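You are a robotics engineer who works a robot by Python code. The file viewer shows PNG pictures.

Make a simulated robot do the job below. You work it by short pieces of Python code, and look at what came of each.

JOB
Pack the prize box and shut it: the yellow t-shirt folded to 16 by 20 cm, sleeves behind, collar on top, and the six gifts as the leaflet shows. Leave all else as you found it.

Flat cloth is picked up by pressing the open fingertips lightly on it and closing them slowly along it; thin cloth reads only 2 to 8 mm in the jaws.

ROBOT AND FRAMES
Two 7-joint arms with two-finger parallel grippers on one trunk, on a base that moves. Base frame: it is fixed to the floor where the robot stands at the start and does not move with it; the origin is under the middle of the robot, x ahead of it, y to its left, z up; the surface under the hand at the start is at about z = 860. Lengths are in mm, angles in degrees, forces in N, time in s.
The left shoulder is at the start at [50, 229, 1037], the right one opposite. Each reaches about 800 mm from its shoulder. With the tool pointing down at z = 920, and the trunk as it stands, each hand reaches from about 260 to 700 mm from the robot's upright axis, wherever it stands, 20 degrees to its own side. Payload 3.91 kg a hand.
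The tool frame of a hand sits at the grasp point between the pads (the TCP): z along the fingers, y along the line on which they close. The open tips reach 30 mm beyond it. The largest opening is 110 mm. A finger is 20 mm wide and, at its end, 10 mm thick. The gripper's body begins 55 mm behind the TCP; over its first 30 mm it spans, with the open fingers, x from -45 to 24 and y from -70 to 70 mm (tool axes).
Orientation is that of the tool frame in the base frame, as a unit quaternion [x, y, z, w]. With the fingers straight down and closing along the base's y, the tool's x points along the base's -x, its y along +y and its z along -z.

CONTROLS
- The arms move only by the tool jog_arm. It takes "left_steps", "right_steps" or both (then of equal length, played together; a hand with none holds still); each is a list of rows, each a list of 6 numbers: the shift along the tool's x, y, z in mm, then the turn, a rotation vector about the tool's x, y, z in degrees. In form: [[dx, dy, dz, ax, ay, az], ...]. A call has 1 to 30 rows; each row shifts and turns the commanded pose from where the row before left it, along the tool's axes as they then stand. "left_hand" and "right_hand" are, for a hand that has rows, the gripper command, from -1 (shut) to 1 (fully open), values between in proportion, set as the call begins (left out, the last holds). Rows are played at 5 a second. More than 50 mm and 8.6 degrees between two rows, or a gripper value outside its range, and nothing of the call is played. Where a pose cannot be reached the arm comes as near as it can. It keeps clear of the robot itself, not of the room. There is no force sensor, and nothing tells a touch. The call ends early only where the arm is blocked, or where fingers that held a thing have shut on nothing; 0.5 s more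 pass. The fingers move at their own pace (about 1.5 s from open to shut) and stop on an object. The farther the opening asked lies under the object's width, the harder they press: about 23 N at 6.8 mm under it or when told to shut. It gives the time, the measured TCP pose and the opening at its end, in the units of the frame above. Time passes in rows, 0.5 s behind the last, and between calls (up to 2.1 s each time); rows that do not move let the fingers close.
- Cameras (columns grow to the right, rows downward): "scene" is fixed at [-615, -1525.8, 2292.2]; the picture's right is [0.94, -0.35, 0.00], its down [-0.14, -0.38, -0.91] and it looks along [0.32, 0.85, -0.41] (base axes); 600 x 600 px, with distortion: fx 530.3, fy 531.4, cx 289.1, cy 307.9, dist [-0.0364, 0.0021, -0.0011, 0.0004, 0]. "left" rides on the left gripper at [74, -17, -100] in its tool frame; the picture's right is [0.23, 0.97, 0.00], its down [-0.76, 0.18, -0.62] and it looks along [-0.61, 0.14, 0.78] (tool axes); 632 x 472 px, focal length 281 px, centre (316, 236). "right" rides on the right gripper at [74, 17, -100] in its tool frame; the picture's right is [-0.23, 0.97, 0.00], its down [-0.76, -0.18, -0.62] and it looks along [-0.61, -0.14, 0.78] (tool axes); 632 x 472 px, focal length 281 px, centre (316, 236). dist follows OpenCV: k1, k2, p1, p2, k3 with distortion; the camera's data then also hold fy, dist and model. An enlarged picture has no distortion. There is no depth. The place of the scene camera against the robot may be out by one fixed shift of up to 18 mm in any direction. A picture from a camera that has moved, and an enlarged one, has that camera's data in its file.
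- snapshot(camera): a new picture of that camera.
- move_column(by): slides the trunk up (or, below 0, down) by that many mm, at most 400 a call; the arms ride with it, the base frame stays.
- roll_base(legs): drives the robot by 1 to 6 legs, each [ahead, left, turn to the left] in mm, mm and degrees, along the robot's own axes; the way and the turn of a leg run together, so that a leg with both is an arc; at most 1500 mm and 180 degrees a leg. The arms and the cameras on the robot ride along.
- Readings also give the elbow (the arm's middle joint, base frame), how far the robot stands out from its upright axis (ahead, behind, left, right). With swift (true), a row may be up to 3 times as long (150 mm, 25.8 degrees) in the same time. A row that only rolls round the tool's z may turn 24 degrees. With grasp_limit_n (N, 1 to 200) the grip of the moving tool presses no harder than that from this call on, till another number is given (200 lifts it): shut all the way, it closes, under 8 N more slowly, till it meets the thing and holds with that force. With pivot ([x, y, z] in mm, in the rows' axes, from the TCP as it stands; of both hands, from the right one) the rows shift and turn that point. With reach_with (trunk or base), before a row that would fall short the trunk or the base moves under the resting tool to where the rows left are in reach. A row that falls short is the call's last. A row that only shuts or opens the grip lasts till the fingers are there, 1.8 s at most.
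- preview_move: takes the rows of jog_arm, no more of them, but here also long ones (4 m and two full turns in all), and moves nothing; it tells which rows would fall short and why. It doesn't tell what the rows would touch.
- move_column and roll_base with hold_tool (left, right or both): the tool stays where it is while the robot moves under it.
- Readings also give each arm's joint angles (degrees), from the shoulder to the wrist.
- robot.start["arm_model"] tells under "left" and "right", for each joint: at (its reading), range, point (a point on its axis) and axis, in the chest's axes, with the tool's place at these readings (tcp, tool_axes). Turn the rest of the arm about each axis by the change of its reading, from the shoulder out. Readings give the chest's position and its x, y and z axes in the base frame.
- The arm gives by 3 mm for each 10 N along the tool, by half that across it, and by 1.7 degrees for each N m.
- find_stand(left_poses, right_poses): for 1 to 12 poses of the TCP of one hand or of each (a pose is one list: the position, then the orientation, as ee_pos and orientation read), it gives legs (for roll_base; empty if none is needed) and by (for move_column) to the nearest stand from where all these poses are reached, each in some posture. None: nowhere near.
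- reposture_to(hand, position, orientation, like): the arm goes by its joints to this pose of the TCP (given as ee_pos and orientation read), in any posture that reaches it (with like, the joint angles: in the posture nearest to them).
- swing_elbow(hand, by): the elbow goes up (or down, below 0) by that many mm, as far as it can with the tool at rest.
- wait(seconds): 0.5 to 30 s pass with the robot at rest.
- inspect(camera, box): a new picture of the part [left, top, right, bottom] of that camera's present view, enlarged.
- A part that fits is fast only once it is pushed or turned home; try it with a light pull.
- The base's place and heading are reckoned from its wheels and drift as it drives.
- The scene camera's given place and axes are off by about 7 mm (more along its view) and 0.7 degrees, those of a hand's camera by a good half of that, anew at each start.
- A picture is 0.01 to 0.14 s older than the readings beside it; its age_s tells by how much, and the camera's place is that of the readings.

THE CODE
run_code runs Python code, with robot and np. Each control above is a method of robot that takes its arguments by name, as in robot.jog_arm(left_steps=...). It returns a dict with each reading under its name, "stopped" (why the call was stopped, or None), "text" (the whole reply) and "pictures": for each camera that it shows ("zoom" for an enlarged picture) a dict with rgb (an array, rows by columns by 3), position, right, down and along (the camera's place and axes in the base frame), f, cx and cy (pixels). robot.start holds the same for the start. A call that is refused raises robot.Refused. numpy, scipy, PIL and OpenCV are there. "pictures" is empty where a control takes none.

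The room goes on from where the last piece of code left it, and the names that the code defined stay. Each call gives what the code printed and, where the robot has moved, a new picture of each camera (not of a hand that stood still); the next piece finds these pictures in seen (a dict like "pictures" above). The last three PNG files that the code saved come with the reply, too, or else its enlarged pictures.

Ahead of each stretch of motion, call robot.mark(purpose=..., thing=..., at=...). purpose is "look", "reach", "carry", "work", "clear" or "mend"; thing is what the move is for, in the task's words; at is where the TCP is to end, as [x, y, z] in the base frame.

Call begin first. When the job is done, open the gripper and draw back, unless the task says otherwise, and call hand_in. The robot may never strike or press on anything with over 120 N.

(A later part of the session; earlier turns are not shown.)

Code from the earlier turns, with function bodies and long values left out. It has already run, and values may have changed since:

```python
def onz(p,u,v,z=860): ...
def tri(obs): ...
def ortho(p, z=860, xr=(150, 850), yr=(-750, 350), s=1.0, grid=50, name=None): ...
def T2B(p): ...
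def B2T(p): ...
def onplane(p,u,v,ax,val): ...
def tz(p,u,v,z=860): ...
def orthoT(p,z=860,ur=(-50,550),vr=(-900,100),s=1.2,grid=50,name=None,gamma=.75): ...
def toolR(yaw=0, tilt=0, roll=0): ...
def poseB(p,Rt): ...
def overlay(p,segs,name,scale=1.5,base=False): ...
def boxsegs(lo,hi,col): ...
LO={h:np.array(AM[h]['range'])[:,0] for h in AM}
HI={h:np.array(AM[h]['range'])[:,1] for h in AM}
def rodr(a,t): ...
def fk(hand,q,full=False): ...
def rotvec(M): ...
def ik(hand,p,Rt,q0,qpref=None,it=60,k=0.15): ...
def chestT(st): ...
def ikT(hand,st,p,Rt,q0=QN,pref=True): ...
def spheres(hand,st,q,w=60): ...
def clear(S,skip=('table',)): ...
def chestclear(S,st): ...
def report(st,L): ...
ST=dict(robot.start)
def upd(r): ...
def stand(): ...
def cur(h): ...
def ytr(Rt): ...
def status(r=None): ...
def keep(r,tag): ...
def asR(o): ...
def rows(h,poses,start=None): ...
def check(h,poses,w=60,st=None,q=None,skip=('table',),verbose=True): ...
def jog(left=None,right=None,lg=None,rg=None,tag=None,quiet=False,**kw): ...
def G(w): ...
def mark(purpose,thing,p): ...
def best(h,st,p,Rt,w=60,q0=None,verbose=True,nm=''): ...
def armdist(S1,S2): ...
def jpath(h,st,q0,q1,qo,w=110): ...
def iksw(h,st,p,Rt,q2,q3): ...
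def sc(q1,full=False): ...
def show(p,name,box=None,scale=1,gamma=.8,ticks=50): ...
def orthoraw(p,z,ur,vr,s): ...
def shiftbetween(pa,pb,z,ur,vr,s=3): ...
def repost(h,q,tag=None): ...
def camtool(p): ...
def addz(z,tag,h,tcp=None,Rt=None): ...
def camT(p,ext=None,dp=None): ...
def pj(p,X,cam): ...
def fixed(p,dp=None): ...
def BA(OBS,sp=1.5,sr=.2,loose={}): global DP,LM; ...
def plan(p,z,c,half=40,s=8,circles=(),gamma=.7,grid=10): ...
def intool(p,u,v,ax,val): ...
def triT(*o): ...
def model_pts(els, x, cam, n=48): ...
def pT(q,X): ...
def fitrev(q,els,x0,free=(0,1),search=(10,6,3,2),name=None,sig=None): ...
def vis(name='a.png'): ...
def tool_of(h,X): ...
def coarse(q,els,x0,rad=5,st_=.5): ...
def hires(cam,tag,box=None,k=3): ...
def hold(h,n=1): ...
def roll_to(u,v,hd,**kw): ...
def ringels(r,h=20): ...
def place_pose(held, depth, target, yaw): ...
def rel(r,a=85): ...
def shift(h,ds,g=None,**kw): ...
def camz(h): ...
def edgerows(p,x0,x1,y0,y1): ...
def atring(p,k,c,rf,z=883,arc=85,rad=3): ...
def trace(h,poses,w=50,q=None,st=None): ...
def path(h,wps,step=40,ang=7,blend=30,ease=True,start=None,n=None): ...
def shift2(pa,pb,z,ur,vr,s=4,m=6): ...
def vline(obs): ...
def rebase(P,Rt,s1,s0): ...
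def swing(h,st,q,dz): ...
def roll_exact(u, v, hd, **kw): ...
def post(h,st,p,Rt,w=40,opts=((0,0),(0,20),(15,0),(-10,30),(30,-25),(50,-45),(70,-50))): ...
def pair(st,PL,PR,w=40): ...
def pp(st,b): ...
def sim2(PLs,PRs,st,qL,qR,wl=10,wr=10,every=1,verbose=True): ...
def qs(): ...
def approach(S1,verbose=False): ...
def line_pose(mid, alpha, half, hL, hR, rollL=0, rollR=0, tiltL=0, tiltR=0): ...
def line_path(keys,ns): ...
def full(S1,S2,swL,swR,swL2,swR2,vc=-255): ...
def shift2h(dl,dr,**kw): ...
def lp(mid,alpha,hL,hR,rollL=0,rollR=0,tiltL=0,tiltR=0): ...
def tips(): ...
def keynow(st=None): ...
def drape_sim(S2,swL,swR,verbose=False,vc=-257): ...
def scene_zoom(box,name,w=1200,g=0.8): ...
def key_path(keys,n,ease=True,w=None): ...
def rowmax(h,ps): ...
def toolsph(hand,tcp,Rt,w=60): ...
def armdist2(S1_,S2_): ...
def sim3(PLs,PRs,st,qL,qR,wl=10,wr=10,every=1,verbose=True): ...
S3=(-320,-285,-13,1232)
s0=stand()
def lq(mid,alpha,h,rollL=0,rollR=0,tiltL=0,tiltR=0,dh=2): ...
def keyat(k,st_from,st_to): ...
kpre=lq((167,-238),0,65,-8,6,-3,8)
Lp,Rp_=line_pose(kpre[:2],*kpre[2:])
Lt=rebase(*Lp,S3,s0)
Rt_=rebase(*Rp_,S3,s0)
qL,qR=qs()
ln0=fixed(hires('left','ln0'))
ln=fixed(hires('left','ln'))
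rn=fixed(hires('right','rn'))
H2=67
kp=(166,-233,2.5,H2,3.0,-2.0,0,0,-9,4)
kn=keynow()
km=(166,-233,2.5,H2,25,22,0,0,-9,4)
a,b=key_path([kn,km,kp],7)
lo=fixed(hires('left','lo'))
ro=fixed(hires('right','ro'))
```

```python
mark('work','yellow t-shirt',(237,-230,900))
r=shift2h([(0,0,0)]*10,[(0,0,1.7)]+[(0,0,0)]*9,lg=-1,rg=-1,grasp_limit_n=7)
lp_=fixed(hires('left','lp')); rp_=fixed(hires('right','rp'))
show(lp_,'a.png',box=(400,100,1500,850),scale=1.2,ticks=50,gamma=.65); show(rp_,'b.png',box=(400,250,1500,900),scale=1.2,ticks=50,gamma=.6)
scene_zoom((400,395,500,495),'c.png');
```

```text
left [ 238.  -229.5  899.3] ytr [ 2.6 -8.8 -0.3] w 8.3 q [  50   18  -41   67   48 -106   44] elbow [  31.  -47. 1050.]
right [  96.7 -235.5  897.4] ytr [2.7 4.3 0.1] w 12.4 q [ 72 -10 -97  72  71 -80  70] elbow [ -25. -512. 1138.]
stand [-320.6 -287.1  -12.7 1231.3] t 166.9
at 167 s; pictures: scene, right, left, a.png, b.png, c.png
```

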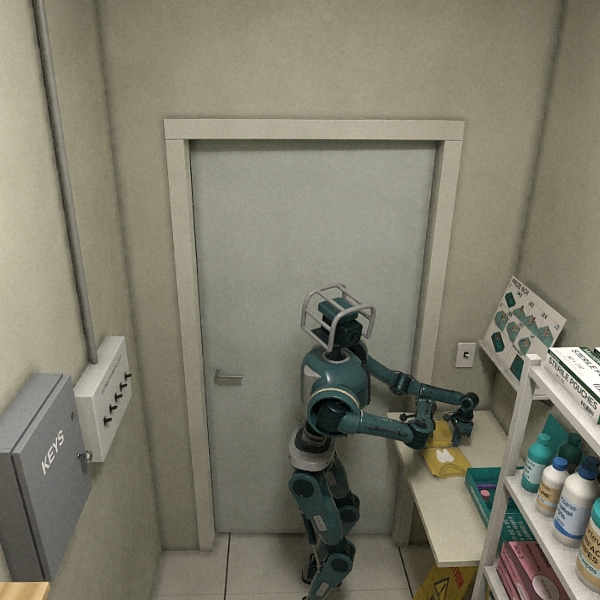

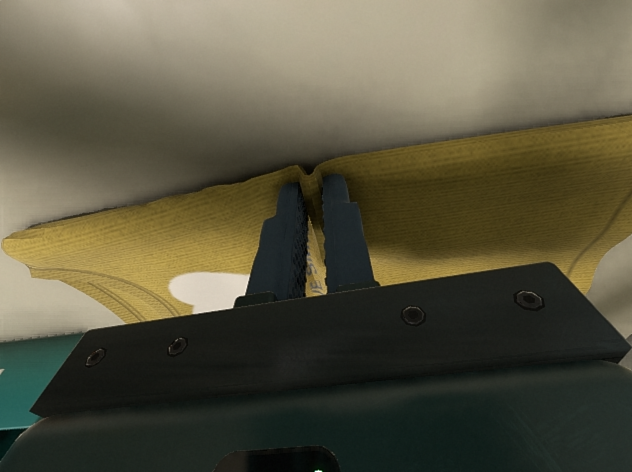

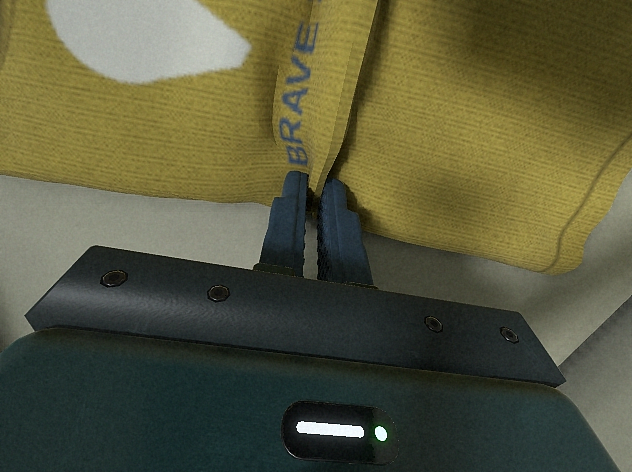

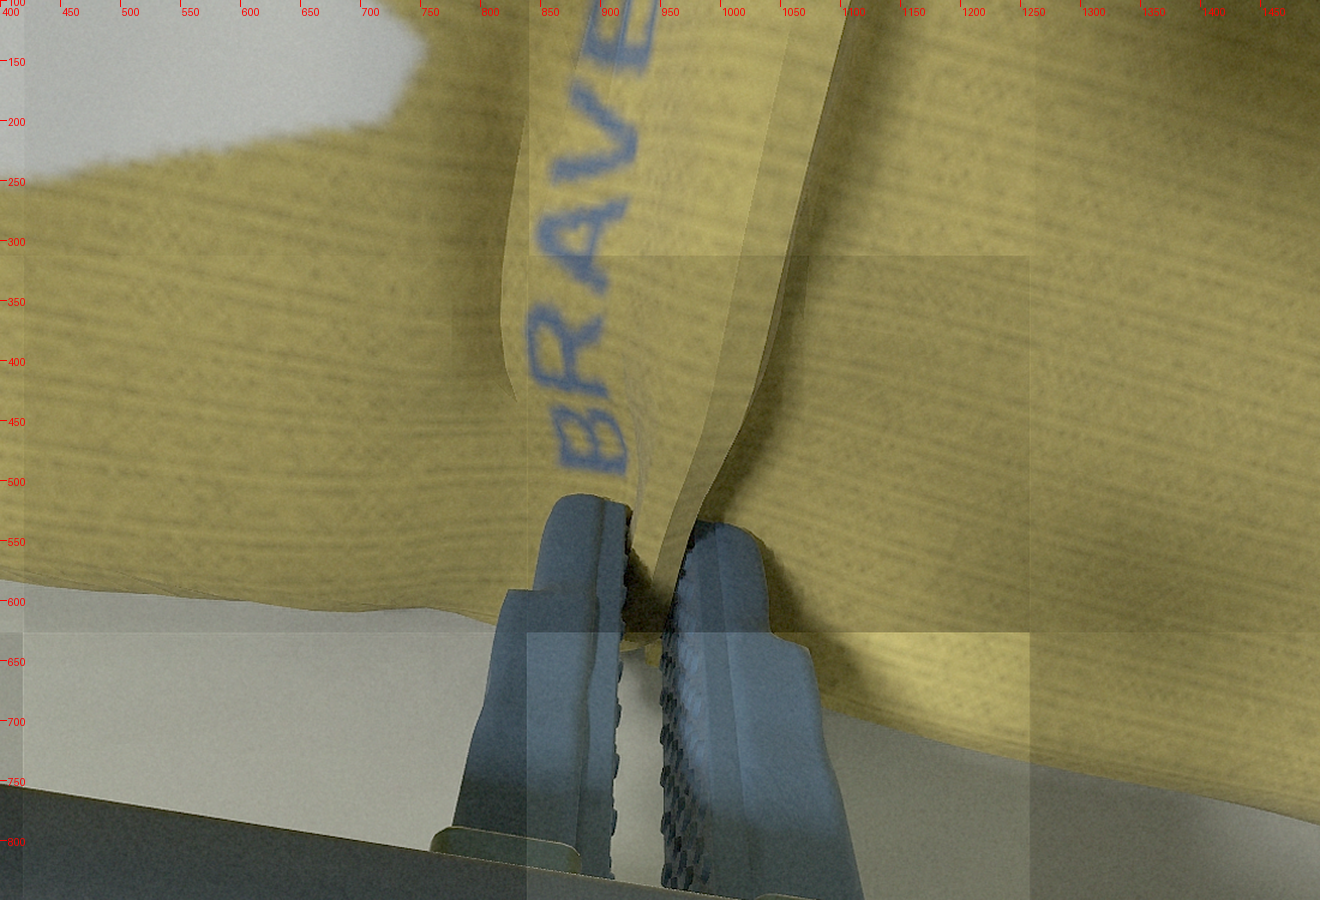

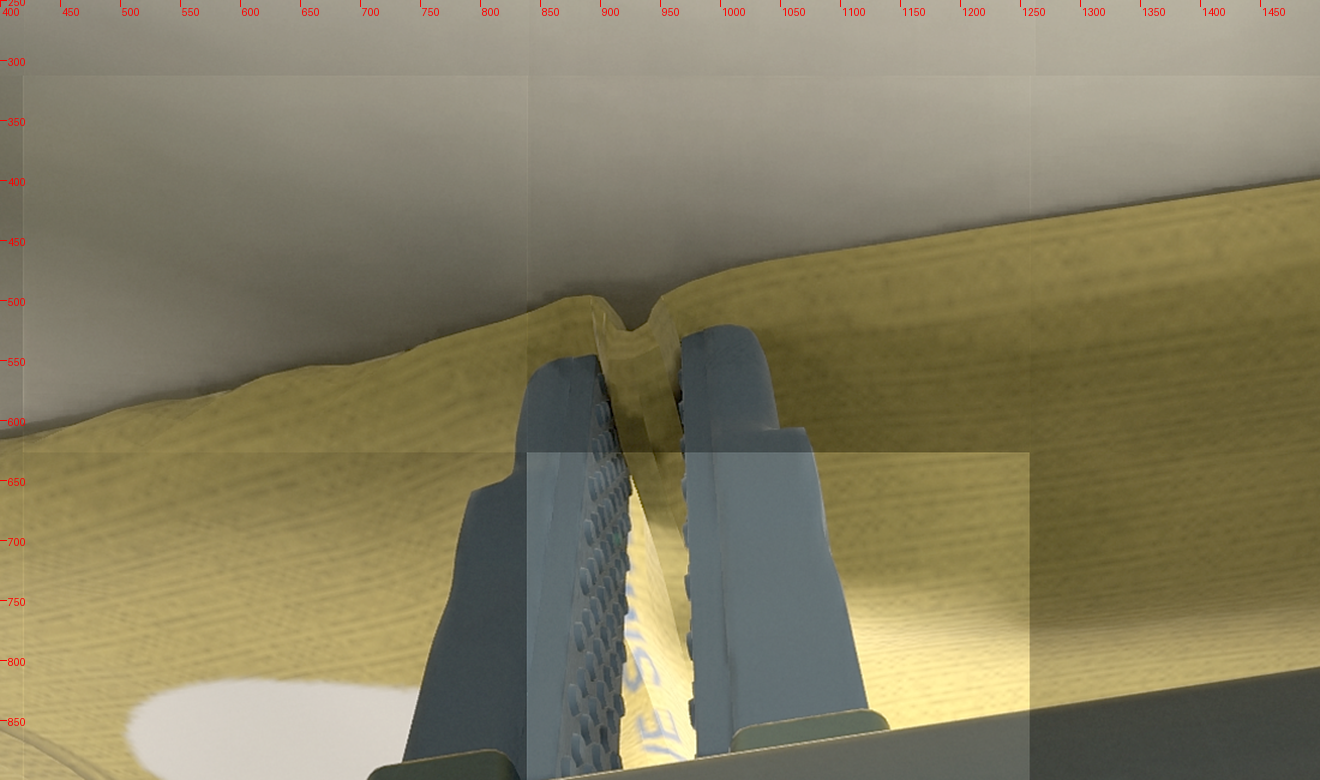

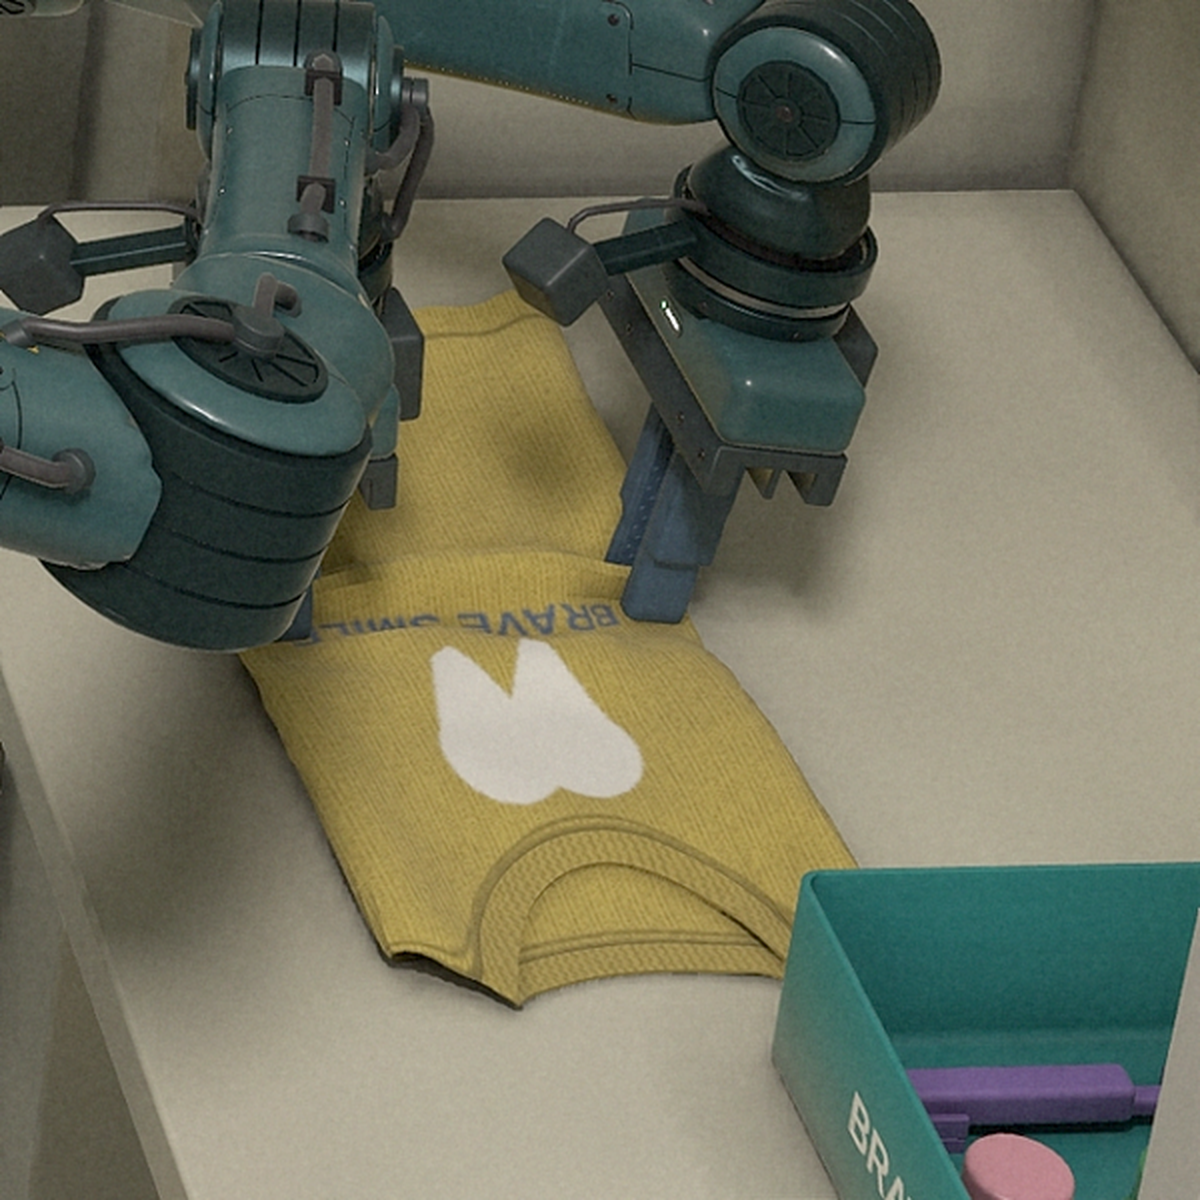

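```python
H2=67.3
kn=keynow(); print(kn.round(1))
kl1=(166,-292,2.5,H2,94,90,-15,2,-7,5); kl2=(162,-372,4,H2,202,198,-34,-4,-5,7)
a,b=key_path([kn,kl1,kl2],13)
a=[cur('left')]*2+a; b=[cur('right')]*2+b
_=sim3(a,b,stand(),*qs(),10,10,every=4)
mark('carry','yellow t-shirt',(243,-692,910))
r=jog(left=a,right=b,lg=-1,rg=-1,grasp_limit_n=20)
print(keynow().round(1))
scene_zoom((395,375,515,495),'a.png');
```

```text
[ 166.2 -232.6    2.3   67.3    4.7    2.5   -0.4    0.2   -8.8    4.3]
0 L [ 238 -229  899] [  50   18  -41   67   48 -106   44] [  29  -46 1050] (44, 'frame', 4) 0 |R [  97 -236  897] [ 73 -10 -97  73  71 -79  70] [ -26 -512 1139] (181, 'boxF', 13) 124 0 ad 18 7 9
4 L [ 237 -252  939] [  51   17  -37   71   51 -108   46] [  33  -49 1055] (43, 'frame', 4) 0 |R [  97 -262  937] [ 76  -4 -94  81  73 -82  72] [ -22 -549 1157] (169, 'boxF', 13) 140 0 ad 24 12 14
8 L [ 236 -297 1013] [  53   15  -30   77   57 -108   50] [  40  -64 1064] (47, 'frame', 4) 0 |R [  96 -315 1011] [ 83   6 -88  93  79 -88  71] [ -25 -603 1195] (166, 'boxF', 16) 149 0 ad 21 12 15
12 L [ 232 -341 1079] [  56   10  -25   80   60 -106   55] [  46  -87 1073] (52, 'ledge', 9) 0 |R [  92 -365 1079] [ 91  13 -84  99  84 -96  69] [ -34 -638 1237] (172, 'boxF', 16) 152 0 ad 22 12 15
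14 L [ 231 -350 1092] [  56    9  -24   81   61 -105   56] [  47  -92 1075] (54, 'ledge', 9) 0 |R [  91 -375 1093] [ 92  14 -83 100  85 -98  68] [ -37 -643 1245] (178, 'boxF', 16) 152 0 ad 22 12 15
left [ 229.9 -350.6 1088.8] ytr [  3.9  -5.1 -33.9] w 4.6 q [  58   14  -31   81   67 -100   58] elbow [  54.  -71. 1087.]
right [  91.7 -374.5 1089.9] ytr [ 3.5  6.8 -4. ] w 6.9 q [ 92  14 -84 100  85 -98  69] elbow [ -36. -642. 1245.]
stand [-319.9 -287.1  -12.7 1233.7] t 171.2
[ 161.9 -371.8    3.8   66.7  199.   195.2  -33.9   -4.    -5.1    6.8]
at 171 s; pictures: scene, right, left, a.png
```

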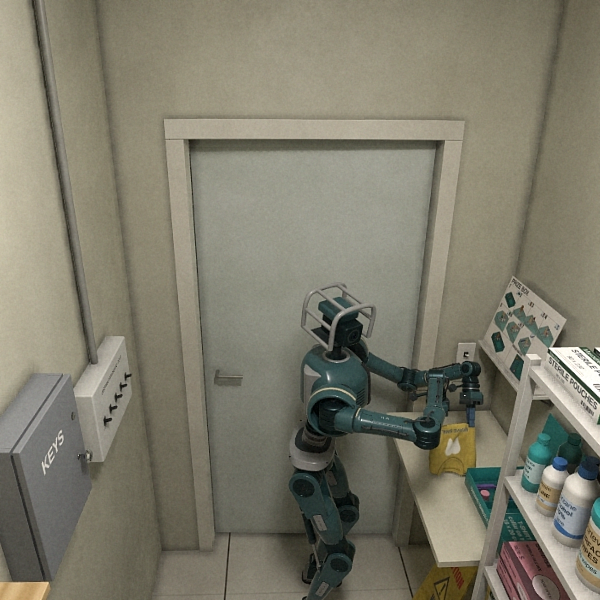

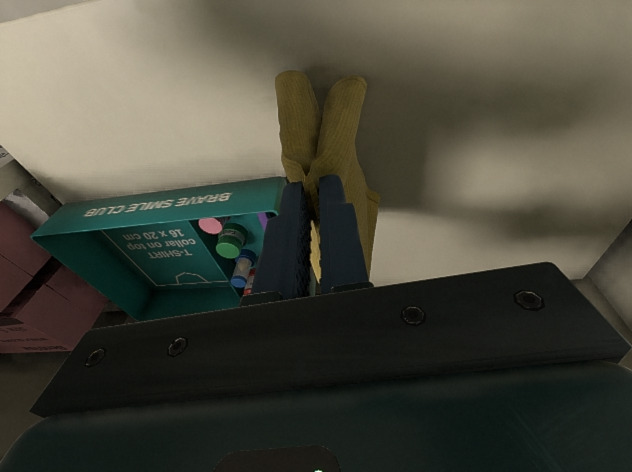

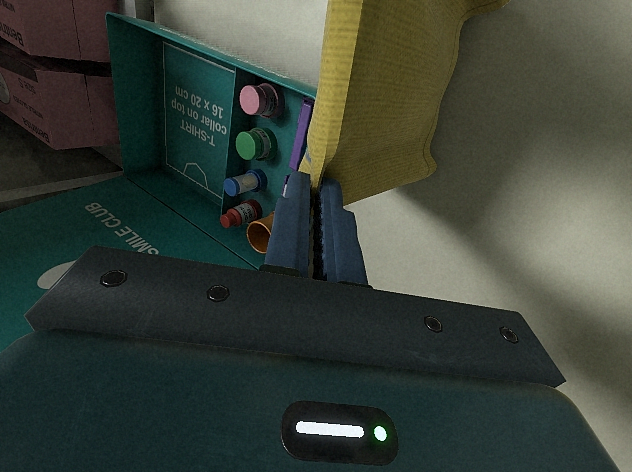

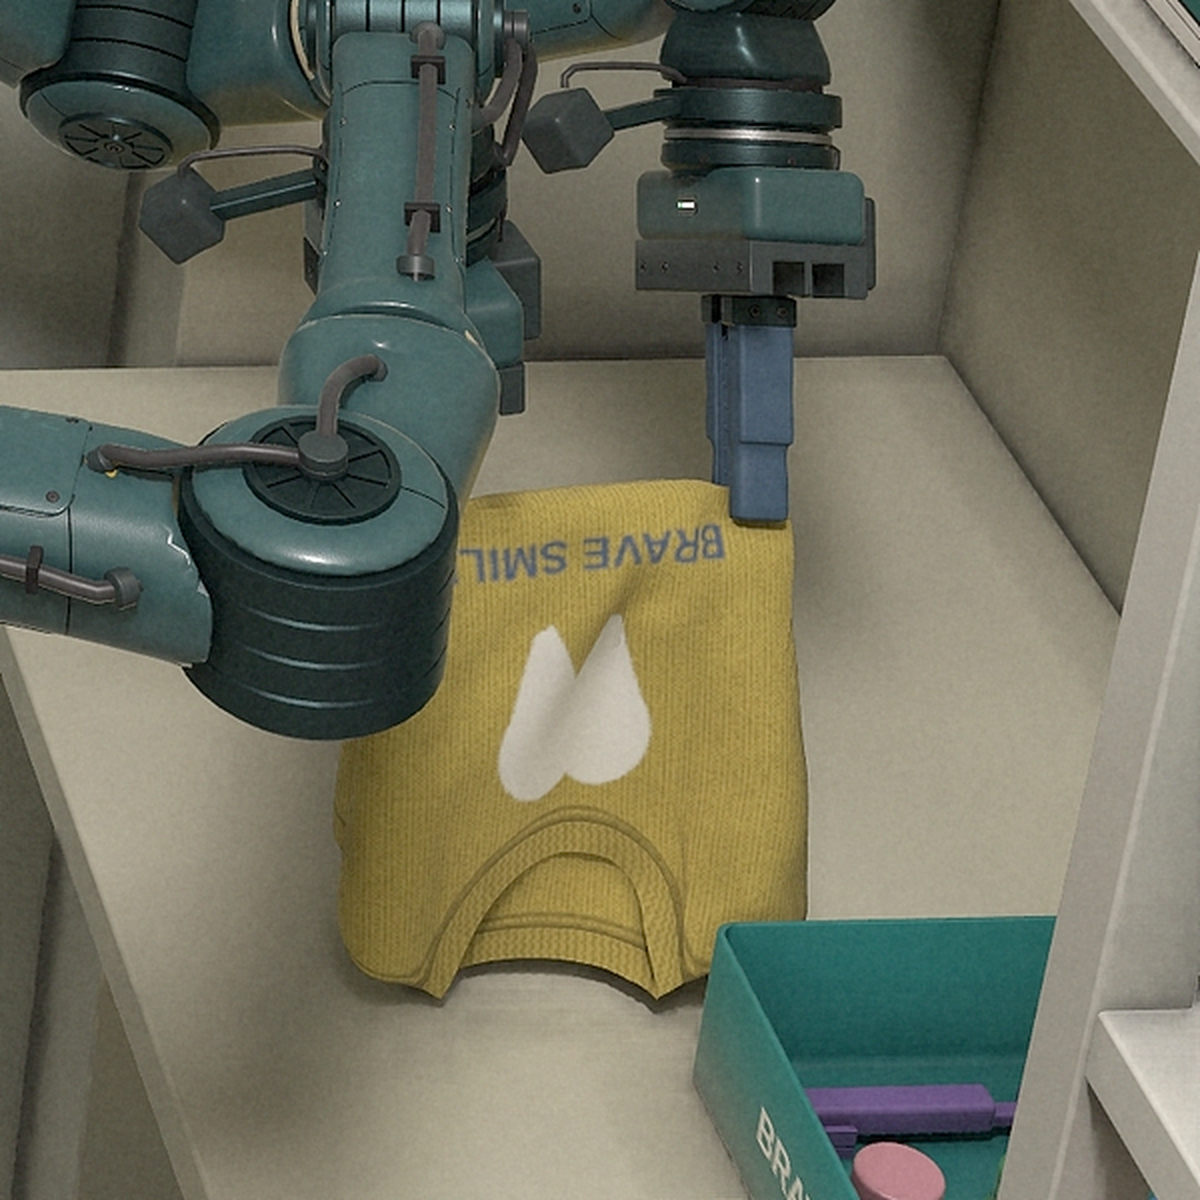

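```python
lq_=fixed(hires('left','lq')); rq_=fixed(hires('right','rq'))
kn=keynow()
kl3=(170,-392,35,H2,270,266,-48,-36,-10,1); kl4=(222,-400,76,H2,289,285,-64,-74,-16,-6)
a,b=key_path([kn,kl3,kl4],17)
print(rowmax('left',a),rowmax('right',b))
qc,qd=sim3(a,b,stand(),*qs(),10,10,every=4)
pv=robot.preview_move(left_steps=rows('left',a),right_steps=rows('right',b)); print(pv['text'])
```

```text
(np.float64(13.1), np.float64(5.1)) (np.float64(14.6), np.float64(6.6))
0 L [ 229 -350 1094] [  58   14  -30   82   67 -100   60] [  52  -69 1086] (42, 'frame', 4) 0 |R [  92 -377 1096] [ 93  13 -84  99  85 -99  66] [ -35 -640 1250] (179, 'boxF', 16) 153 0 ad 20 12 15
4 L [ 224 -340 1138] [ 54  16 -24  94  63 -96  78] [  44  -55 1072] (38, 'frame', 4) 0 |R [  97 -402 1140] [ 101   10  -88   98   84 -109   49] [ -34 -621 1296] (194, 'post', 4) 156 0 ad 22 12 15
8 L [ 213 -328 1159] [ 48  17 -21 109  52 -91  96] [  25  -43 1046] (46, 'frame', 4) 0 |R [ 111 -424 1158] [ 108   10  -95  105   72 -110   35] [ -42 -619 1326] (201, 'post', 4) 143 0 ad 22 12 11
12 L [ 212 -321 1167] [ 42  16 -23 120  32 -87 111] [   6  -45 1023] (48, 'door', 4) 0 |R [ 146 -445 1162] [ 112   14 -107  114   50 -101   26] [ -54 -638 1341] (190, 'ledge', 16) 129 0 ad 25 12 11
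16 L [ 215 -320 1167] [ 40  14 -27 123  15 -86 120] [  -4  -57 1012] (60, 'door', 4) 0 |R [ 179 -455 1158] [ 112   17 -116  117   30  -92   26] [ -62 -655 1338] (158, 'ledge', 16) 137 0 ad 28 12 13
every row is in reach
at 175 s; pictures: scene, 1270_zoom.png, 1271_zoom.png, 1272_zoom.png
```

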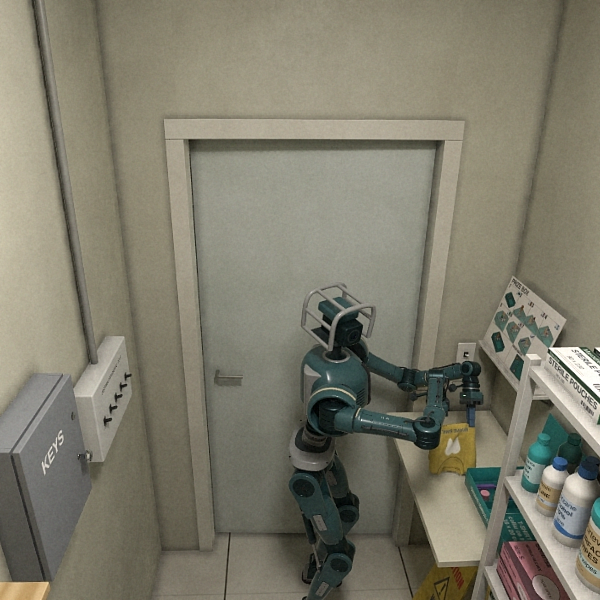

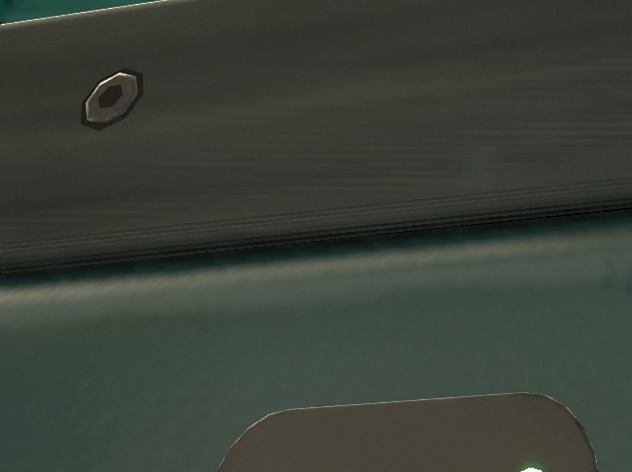

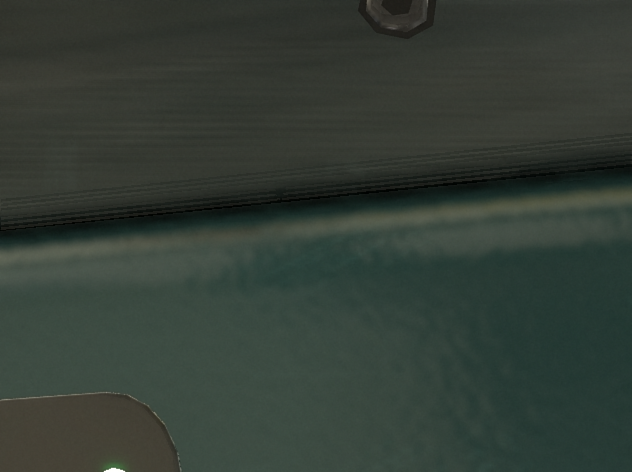

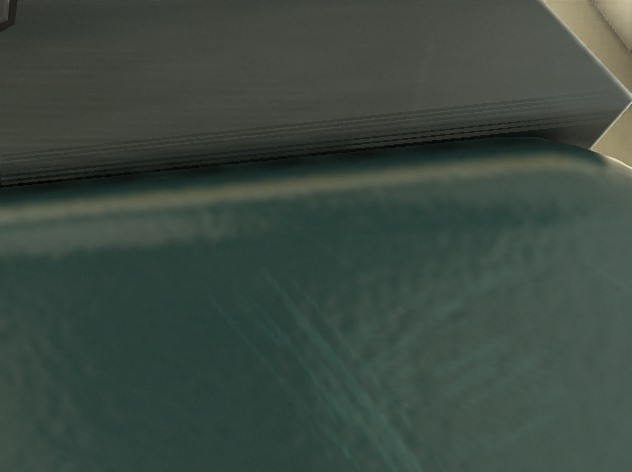

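```python
kl3=(170,-400,35,H2,274,270,-48,-36,-10,1); kl4=(222,-422,76,H2,289,285,-64,-74,-16,-6)
a,b=key_path([kn,kl3,kl4],17)
r=jog(left=a,right=b)
print(keynow().round(1))
scene_zoom((385,345,535,495),'a.png');
```

```text
left [ 215.7 -342.  1166.9] ytr [ 76.5 -16.6 -63.6] w 4.4 q [ 42  12 -30 120  13 -86 122] elbow [   3.  -72. 1016.]
right [ 178.7 -476.5 1158.6] ytr [ 77.2  -6.9 -74.1] w 6.0 q [ 120   17 -124  118   33  -85   32] elbow [ -78. -653. 1372.]
stand [-319.9 -287.2  -12.7 1231.7] t 178.8
[ 222.3 -421.3   75.8   67.1  289.1  285.4  -63.7  -74.1  -15.9   -5.5]
at 179 s; pictures: scene, right, left, a.png
```

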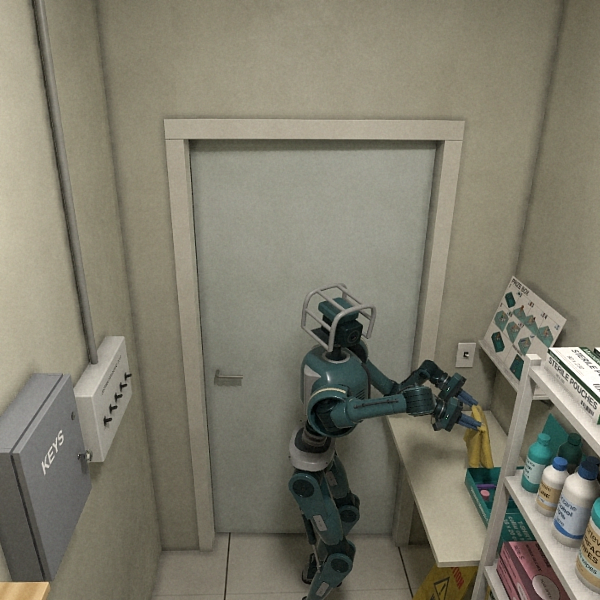

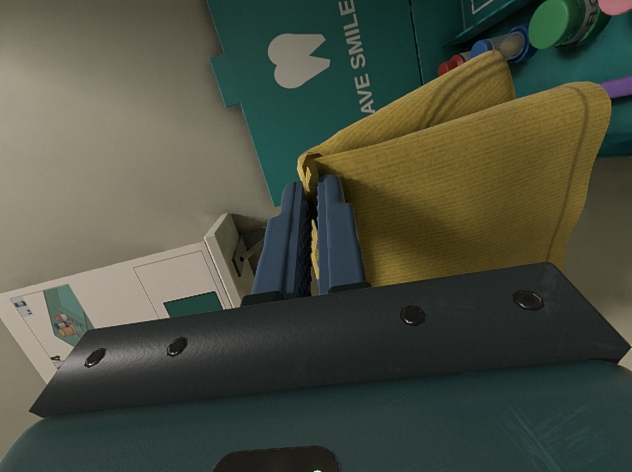

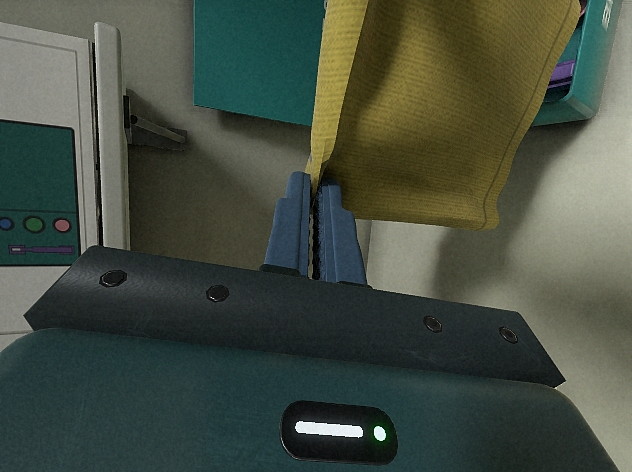

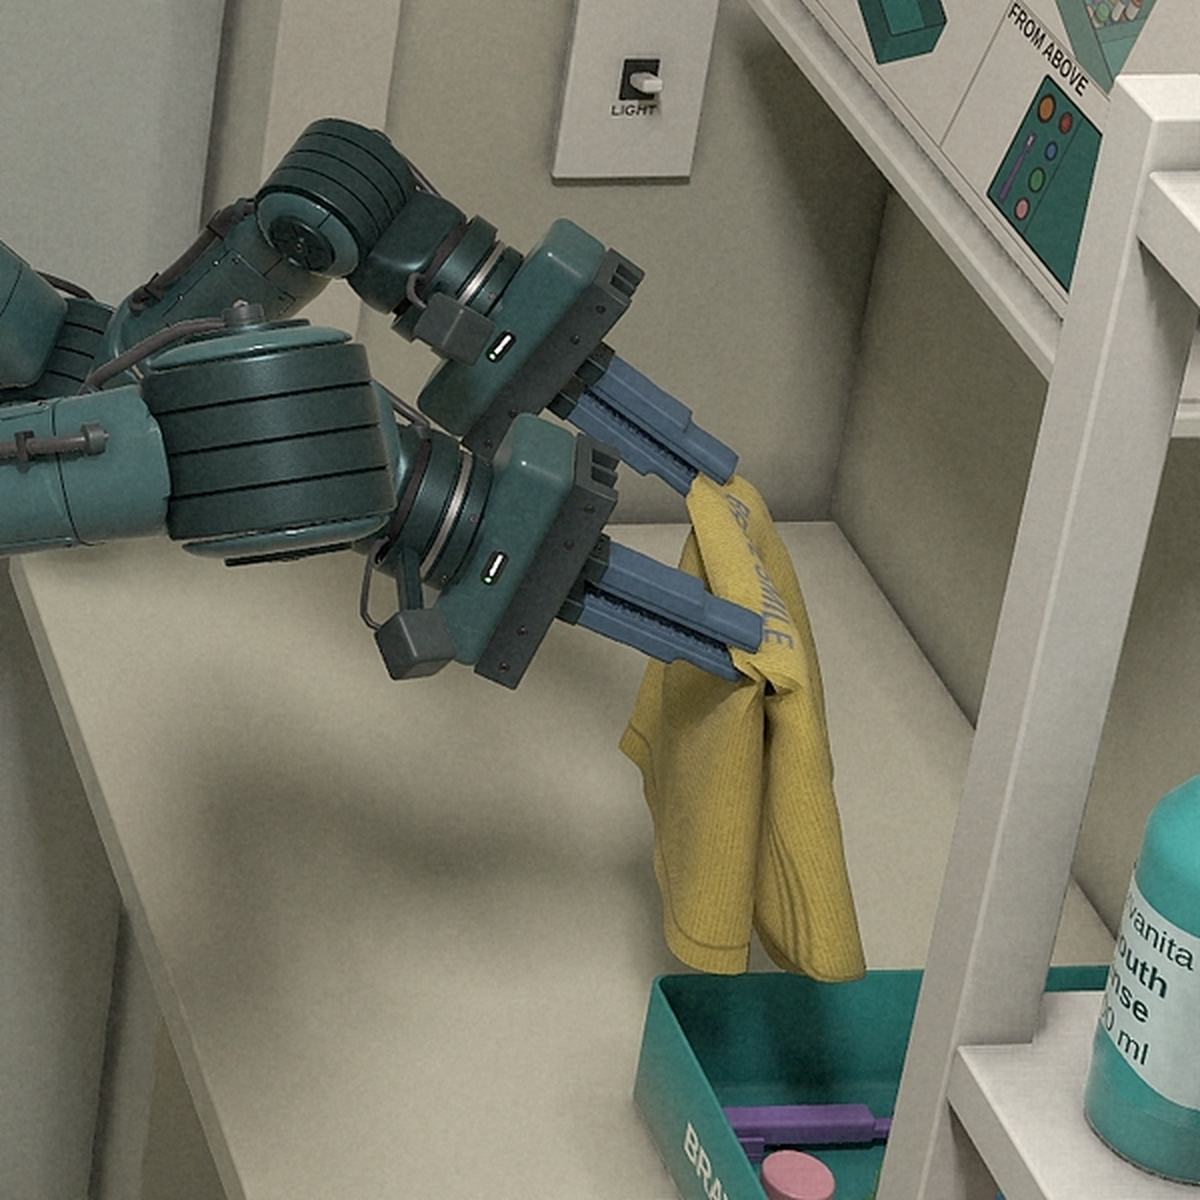

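```python
s3=stand(); qL,qR=qs()
kd1=(375,-668,90,H2,283,279,-55,-60,-20,-11); kd2=(405,-692,90,H2,204,200,-45,-48,-22,-13); kd3=(325,-692,90,H2,104,100,-25,-28,-22,-13); kd4=(245,-692,90,H2,19,16,-3,-5,-22,-13)
def evalS4(S4,sw,verbose=False):
    qd2=swing('right',s3,qR,sw); ql=qL.copy(); qr=qd2.copy()
    kc=keynow(S4); a,b=line_path([kc,kd1,kd2,kd3,kd4],[3,2,3,3])
    if verbose: return sim3(a,b,S4,ql,qr)
    mL=mR=1e9; cL=cR=(1e9,); ch=1e9; ee=0
    for (pl,Rl),(pr,Rr) in zip(a,b):
        ql,el=ikT('left',S4,pl,Rl,ql,False); qr,er=ikT('right',S4,pr,Rr,qr,False); SL=spheres('left',S4,ql,10); SR=spheres('right',S4,qr,10)
        mL=min(mL,np.minimum(ql-LO['left'],HI['left']-ql).min()); mR=min(mR,np.minimum(qr-LO['right'],HI['right']-qr).min()); ee=max(ee,el,er)
        cL=min(cL,clear(SL[:10])); cR=min(cR,clear(SR[:10])); ch=min(ch,chestclear(SL,S4),chestclear(SR,S4))
    print(S4[:3],sw,'start',kc[:3].round(),'marg',round(mL),round(mR),'cl',cL,cR,'chest',ch,'err',round(ee),'qR0',qd2.round())
for S4 in [(-260,-490,-14,1232),(-255,-460,-18,1232),(-280,-470,-14,1232),(-255,-480,-20,1232)]:
    for sw in (-360,-385): evalS4(S4,sw)
```

```text
(-260, -490, -14) -360 start [ 279. -636.   74.] marg 18 9 cl (49, 'ledge', 9) (13, 'post', 6) chest 45 err 0 qR0 [ 42.   9. -45. 118. -22. -94. -47.]
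(-260, -490, -14) -385 start [ 279. -636.   74.] marg 18 7 cl (49, 'ledge', 9) (28, 'post', 6) chest 45 err 0 qR0 [ 35.   1. -38. 118. -28. -90. -56.]
(-255, -460, -18) -360 start [ 273. -643.   70.] marg 18 12 cl (49, 'ledge', 9) (23, 'post', 7) chest 41 err 0 qR0 [ 42.   9. -45. 118. -22. -94. -47.]
(-255, -460, -18) -385 start [ 273. -643.   70.] marg 18 10 cl (49, 'ledge', 9) (35, 'post', 7) chest 41 err 0 qR0 [ 35.   1. -38. 118. -28. -90. -56.]
(-280, -470, -14) -360 start [ 259. -616.   74.] marg 16 13 cl (49, 'ledge', 9) (23, 'post', 7) chest 54 err 0 qR0 [ 42.   9. -45. 118. -22. -94. -47.]
(-280, -470, -14) -385 start [ 259. -616.   74.] marg 16 11 cl (49, 'ledge', 9) (34, 'post', 7) chest 54 err 0 qR0 [ 35.   1. -38. 118. -28. -90. -56.]
(-255, -480, -20) -360 start [ 266. -682.   68.] marg 17 12 cl (49, 'ledge', 9) (21, 'post', 7) chest 48 err 0 qR0 [ 42.   9. -45. 118. -22. -94. -47.]
(-255, -480, -20) -385 start [ 266. -682.   68.] marg 17 11 cl (49, 'ledge', 9) (33, 'post', 7) chest 48 err 0 qR0 [ 35.   1. -38. 118. -28. -90. -56.]
at 179 s; pictures: none, as the robot has not moved
```

```python
upd(robot.swing_elbow(hand='right',by=-375)); status()
S4=(-275,-465,-15,1232); s3=stand(); qL,qR=qs()
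worst=1e9
for t in np.linspace(0,1,5):
    st=tuple(np.array(s3)*(1-t)+np.array(S4)*t); SL=spheres('left',st,qL,10); SR=spheres('right',st,qR,10); print(clear(SL),clear(SR)); worst=min(worst,clear(SL)[0],clear(SR)[0])
evalS4(S4,0.001)
assert worst>25 and ST['right_elbow'][2]<1030
roll_exact(*S4[:3]); print(keynow().round(1))
lr=fixed(hires('left','lr')); rr=fixed(hires('right','rr'))
show(lr,'a.png',scale=.75,ticks=100,gamma=.6); show(rr,'b.png',scale=.75,ticks=100,gamma=.6)
```

```text
left [ 215.9 -341.7 1167.3] ytr [ 76.5 -16.6 -63.6] w 4.4 q [ 42  12 -30 120  13 -86 122] elbow [   3.  -72. 1016.]
right [ 179.3 -476.  1159. ] ytr [ 77.1  -6.9 -73.9] w 6.0 q [ 39   6 -42 118 -24 -93 -50] elbow [-123. -585. 1002.]
stand [-320.  -286.9  -12.7 1232.1] t 181.9
(75, 'door', 4) (157, 'ledge', 16)
(104, 'frame', 4) (154, 'ledge', 16)
(108, 'ledge', 16) (165, 'ledge', 16)
(100, 'ledge', 16) (146, 'post', 12)
(98, 'ledge', 13) (98, 'post', 12)
(-275, -465, -15) 0.001 start [ 262. -620.   74.] marg 16 12 cl (49, 'ledge', 9) (27, 'post', 7) chest 51 err 0 qR0 [ 40.   6. -43. 118. -24. -93. -50.]
left [ 259.7 -538.6 1167.3] ytr [ 74.5 -16.8 -63.6] w 4.4 q [ 42  12 -30 120  13 -86 122] elbow [  57. -260. 1016.]
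right [ 217.4 -671.  1159.3] ytr [ 74.7  -6.8 -74.1] w 6.0 q [ 39   6 -43 118 -24 -93 -50] elbow [ -89. -769. 1002.]
stand [-273.8 -462.4  -15.  1232. ] t 184.1
[ 263.1 -617.9   73.5   66.9  289.5  286.1  -63.8  -74.1  -15.9   -5.7]
at 185 s; pictures: scene, right, left, a.png, b.png
```

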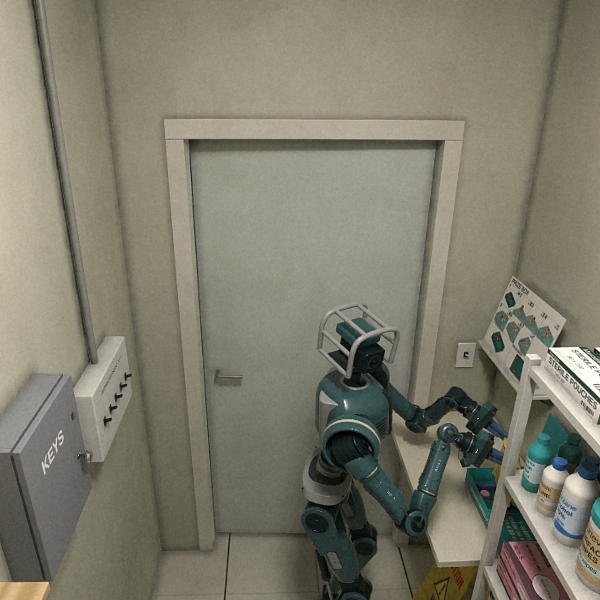

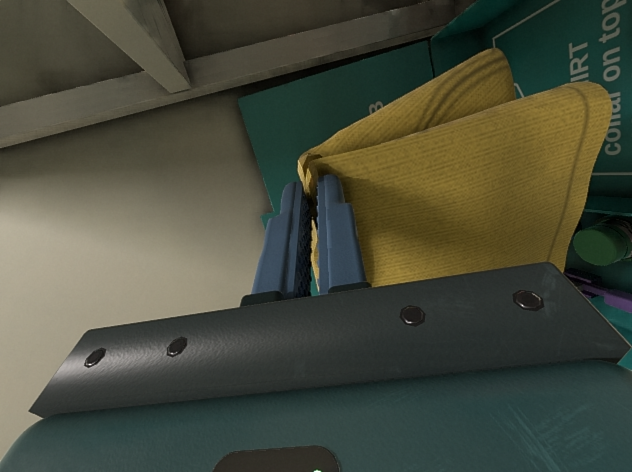

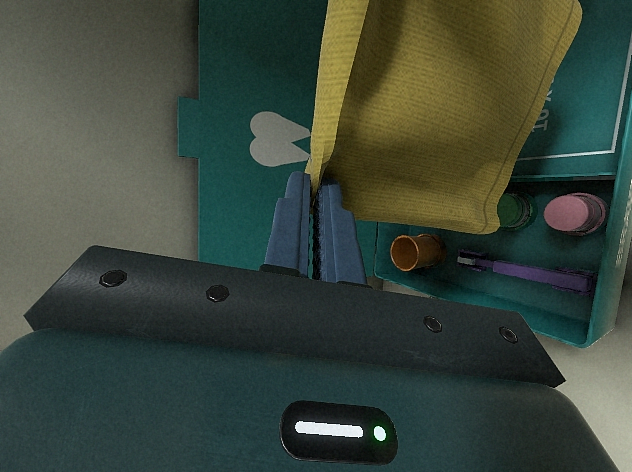

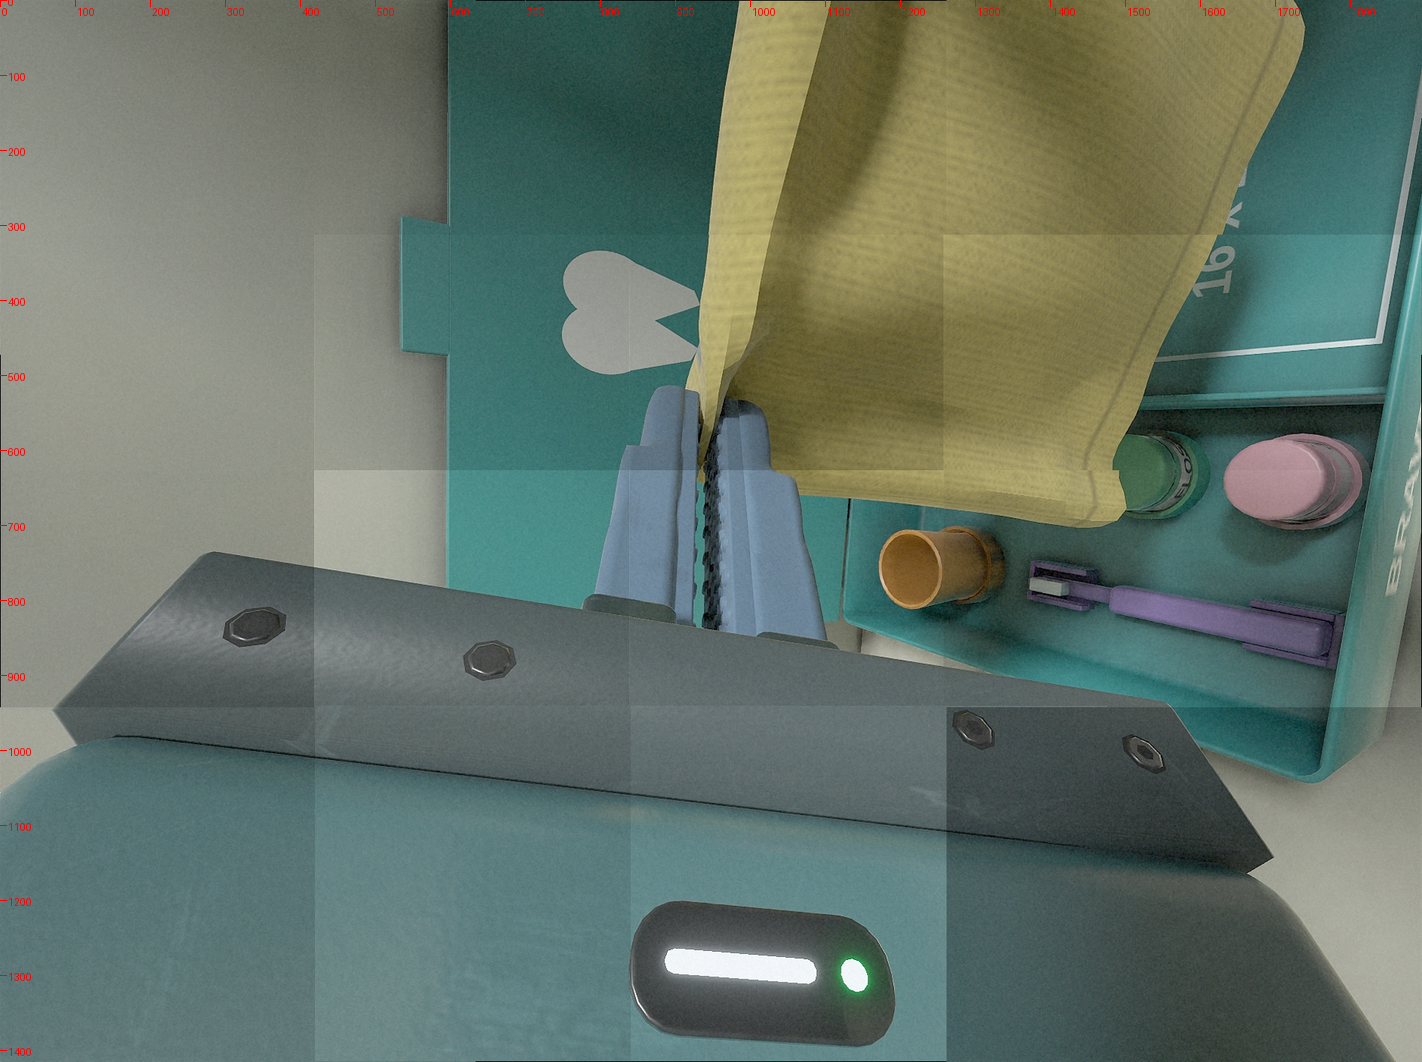

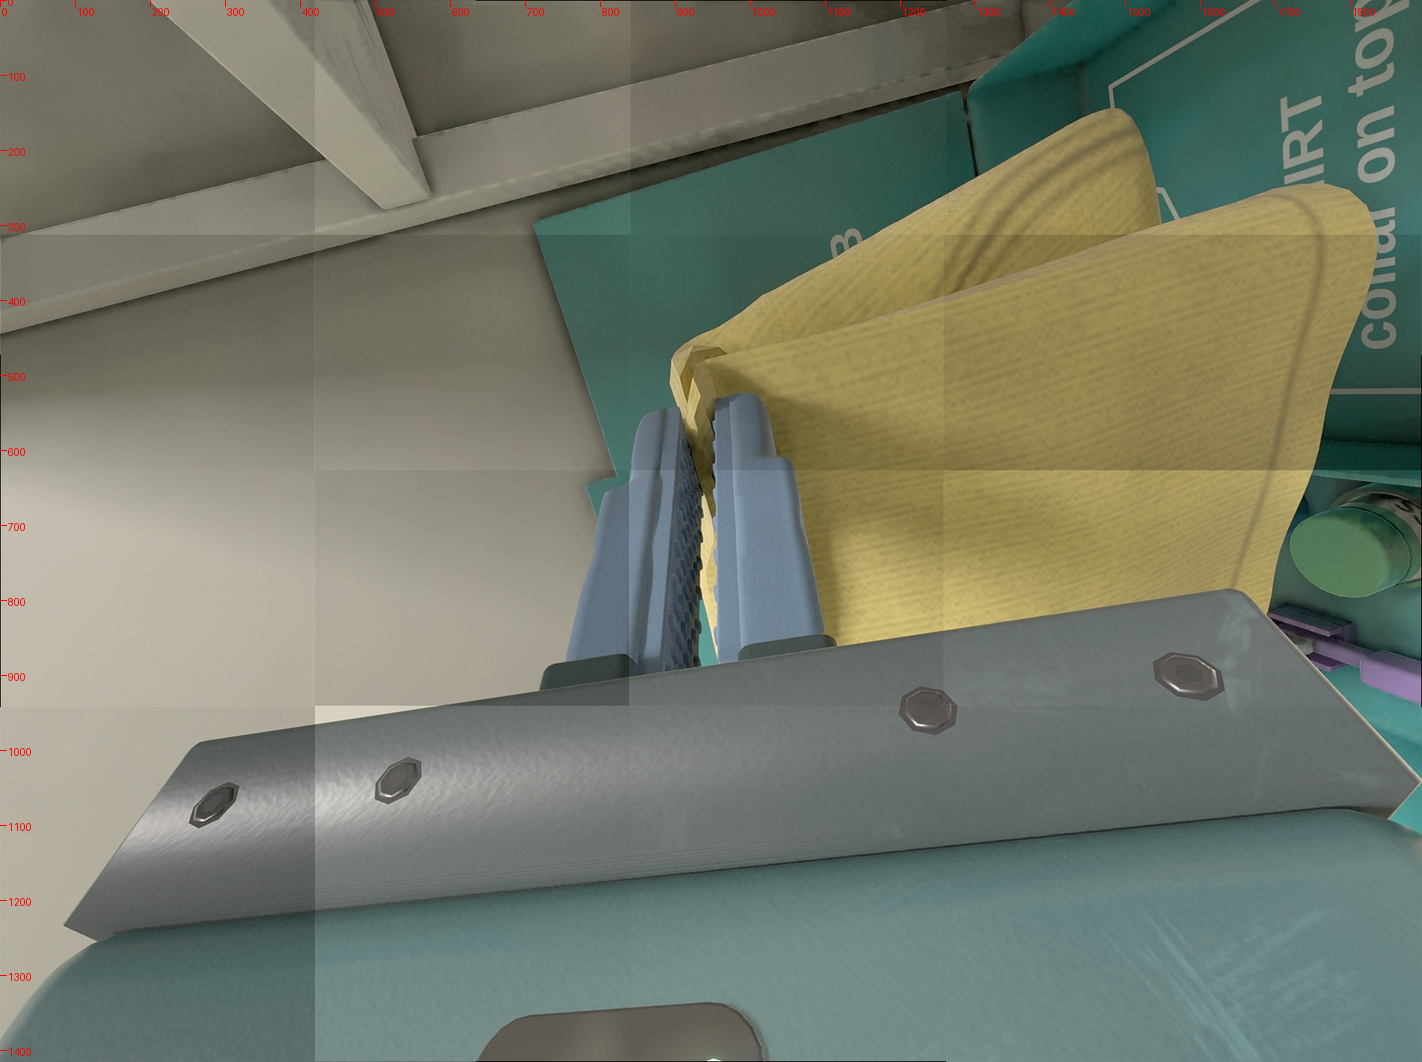

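```python
print('L outline near-left',tz(lr,1843,455,868).round(),'left line',tz(lr,1545,480,868).round(),'near line',tz(lr,1895,130,868).round(),'divider top',tz(lr,1530,530,910).round(),tz(lr,1845,520,910).round(),'rim corner',tz(lr,1755,1038,937).round(),tz(lr,1130,826,937).round())
print('R outline far-right',tz(rr,1480,118,866.5).round(),'right line',tz(rr,1675,0,866.5).round(),'left line',tz(rr,1780,521,866.5).round(),'rim far-right',tz(rr,1293,118,935).round(),'floor corner',tz(rr,1447,83,866.5).round())
print('lid top right',[onplane(rr,712,297,0,uu).round() for uu in (480,487)])
print('board edge',[onplane(rr,x,y,0,458).round() for x,y in [(510,278),(574,255)]],'post edge',[onplane(rr,x,y,0,458).round() for x,y in [(0,425),(1300,95)]])
print('board near',[[onplane(rr,x,y,2,zz).round() for x,y in [(510,278),(205,0),(574,255),(475,0)]] for zz in (1210,1240)])
```

```text
L outline near-left [ 234. -611.  868.] left line [ 313. -608.  868.] near line [ 238. -702.  868.] divider top [ 297. -585.  910.] [ 221. -587.  910.] rim corner [ 211. -450.  937.] [ 440. -442.  937.]
R outline far-right [ 438. -767.  866.] right line [ 361. -770.  866.] left line [ 333. -607.  866.] rim far-right [ 454. -788.  935.] floor corner [ 453. -786.  866.]
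lid top right [array([ 480., -787., 1176.]), array([ 487., -789., 1176.])]
board edge [array([ 458., -806., 1243.]), array([ 458., -808., 1219.])] post edge [array([ 458., -803., 1420.]), array([ 458., -797.,  928.])]
board near [[array([ 295., -759., 1210.]), array([ 209., -764., 1210.]), array([ 394., -789., 1210.]), array([ 387., -852., 1210.])], [array([ 444., -802., 1240.]), array([ 292., -811., 1240.]), array([ 619., -855., 1240.]), array([ 607., -966., 1240.])]]
at 185 s; pictures: none, as the robot has not moved
```

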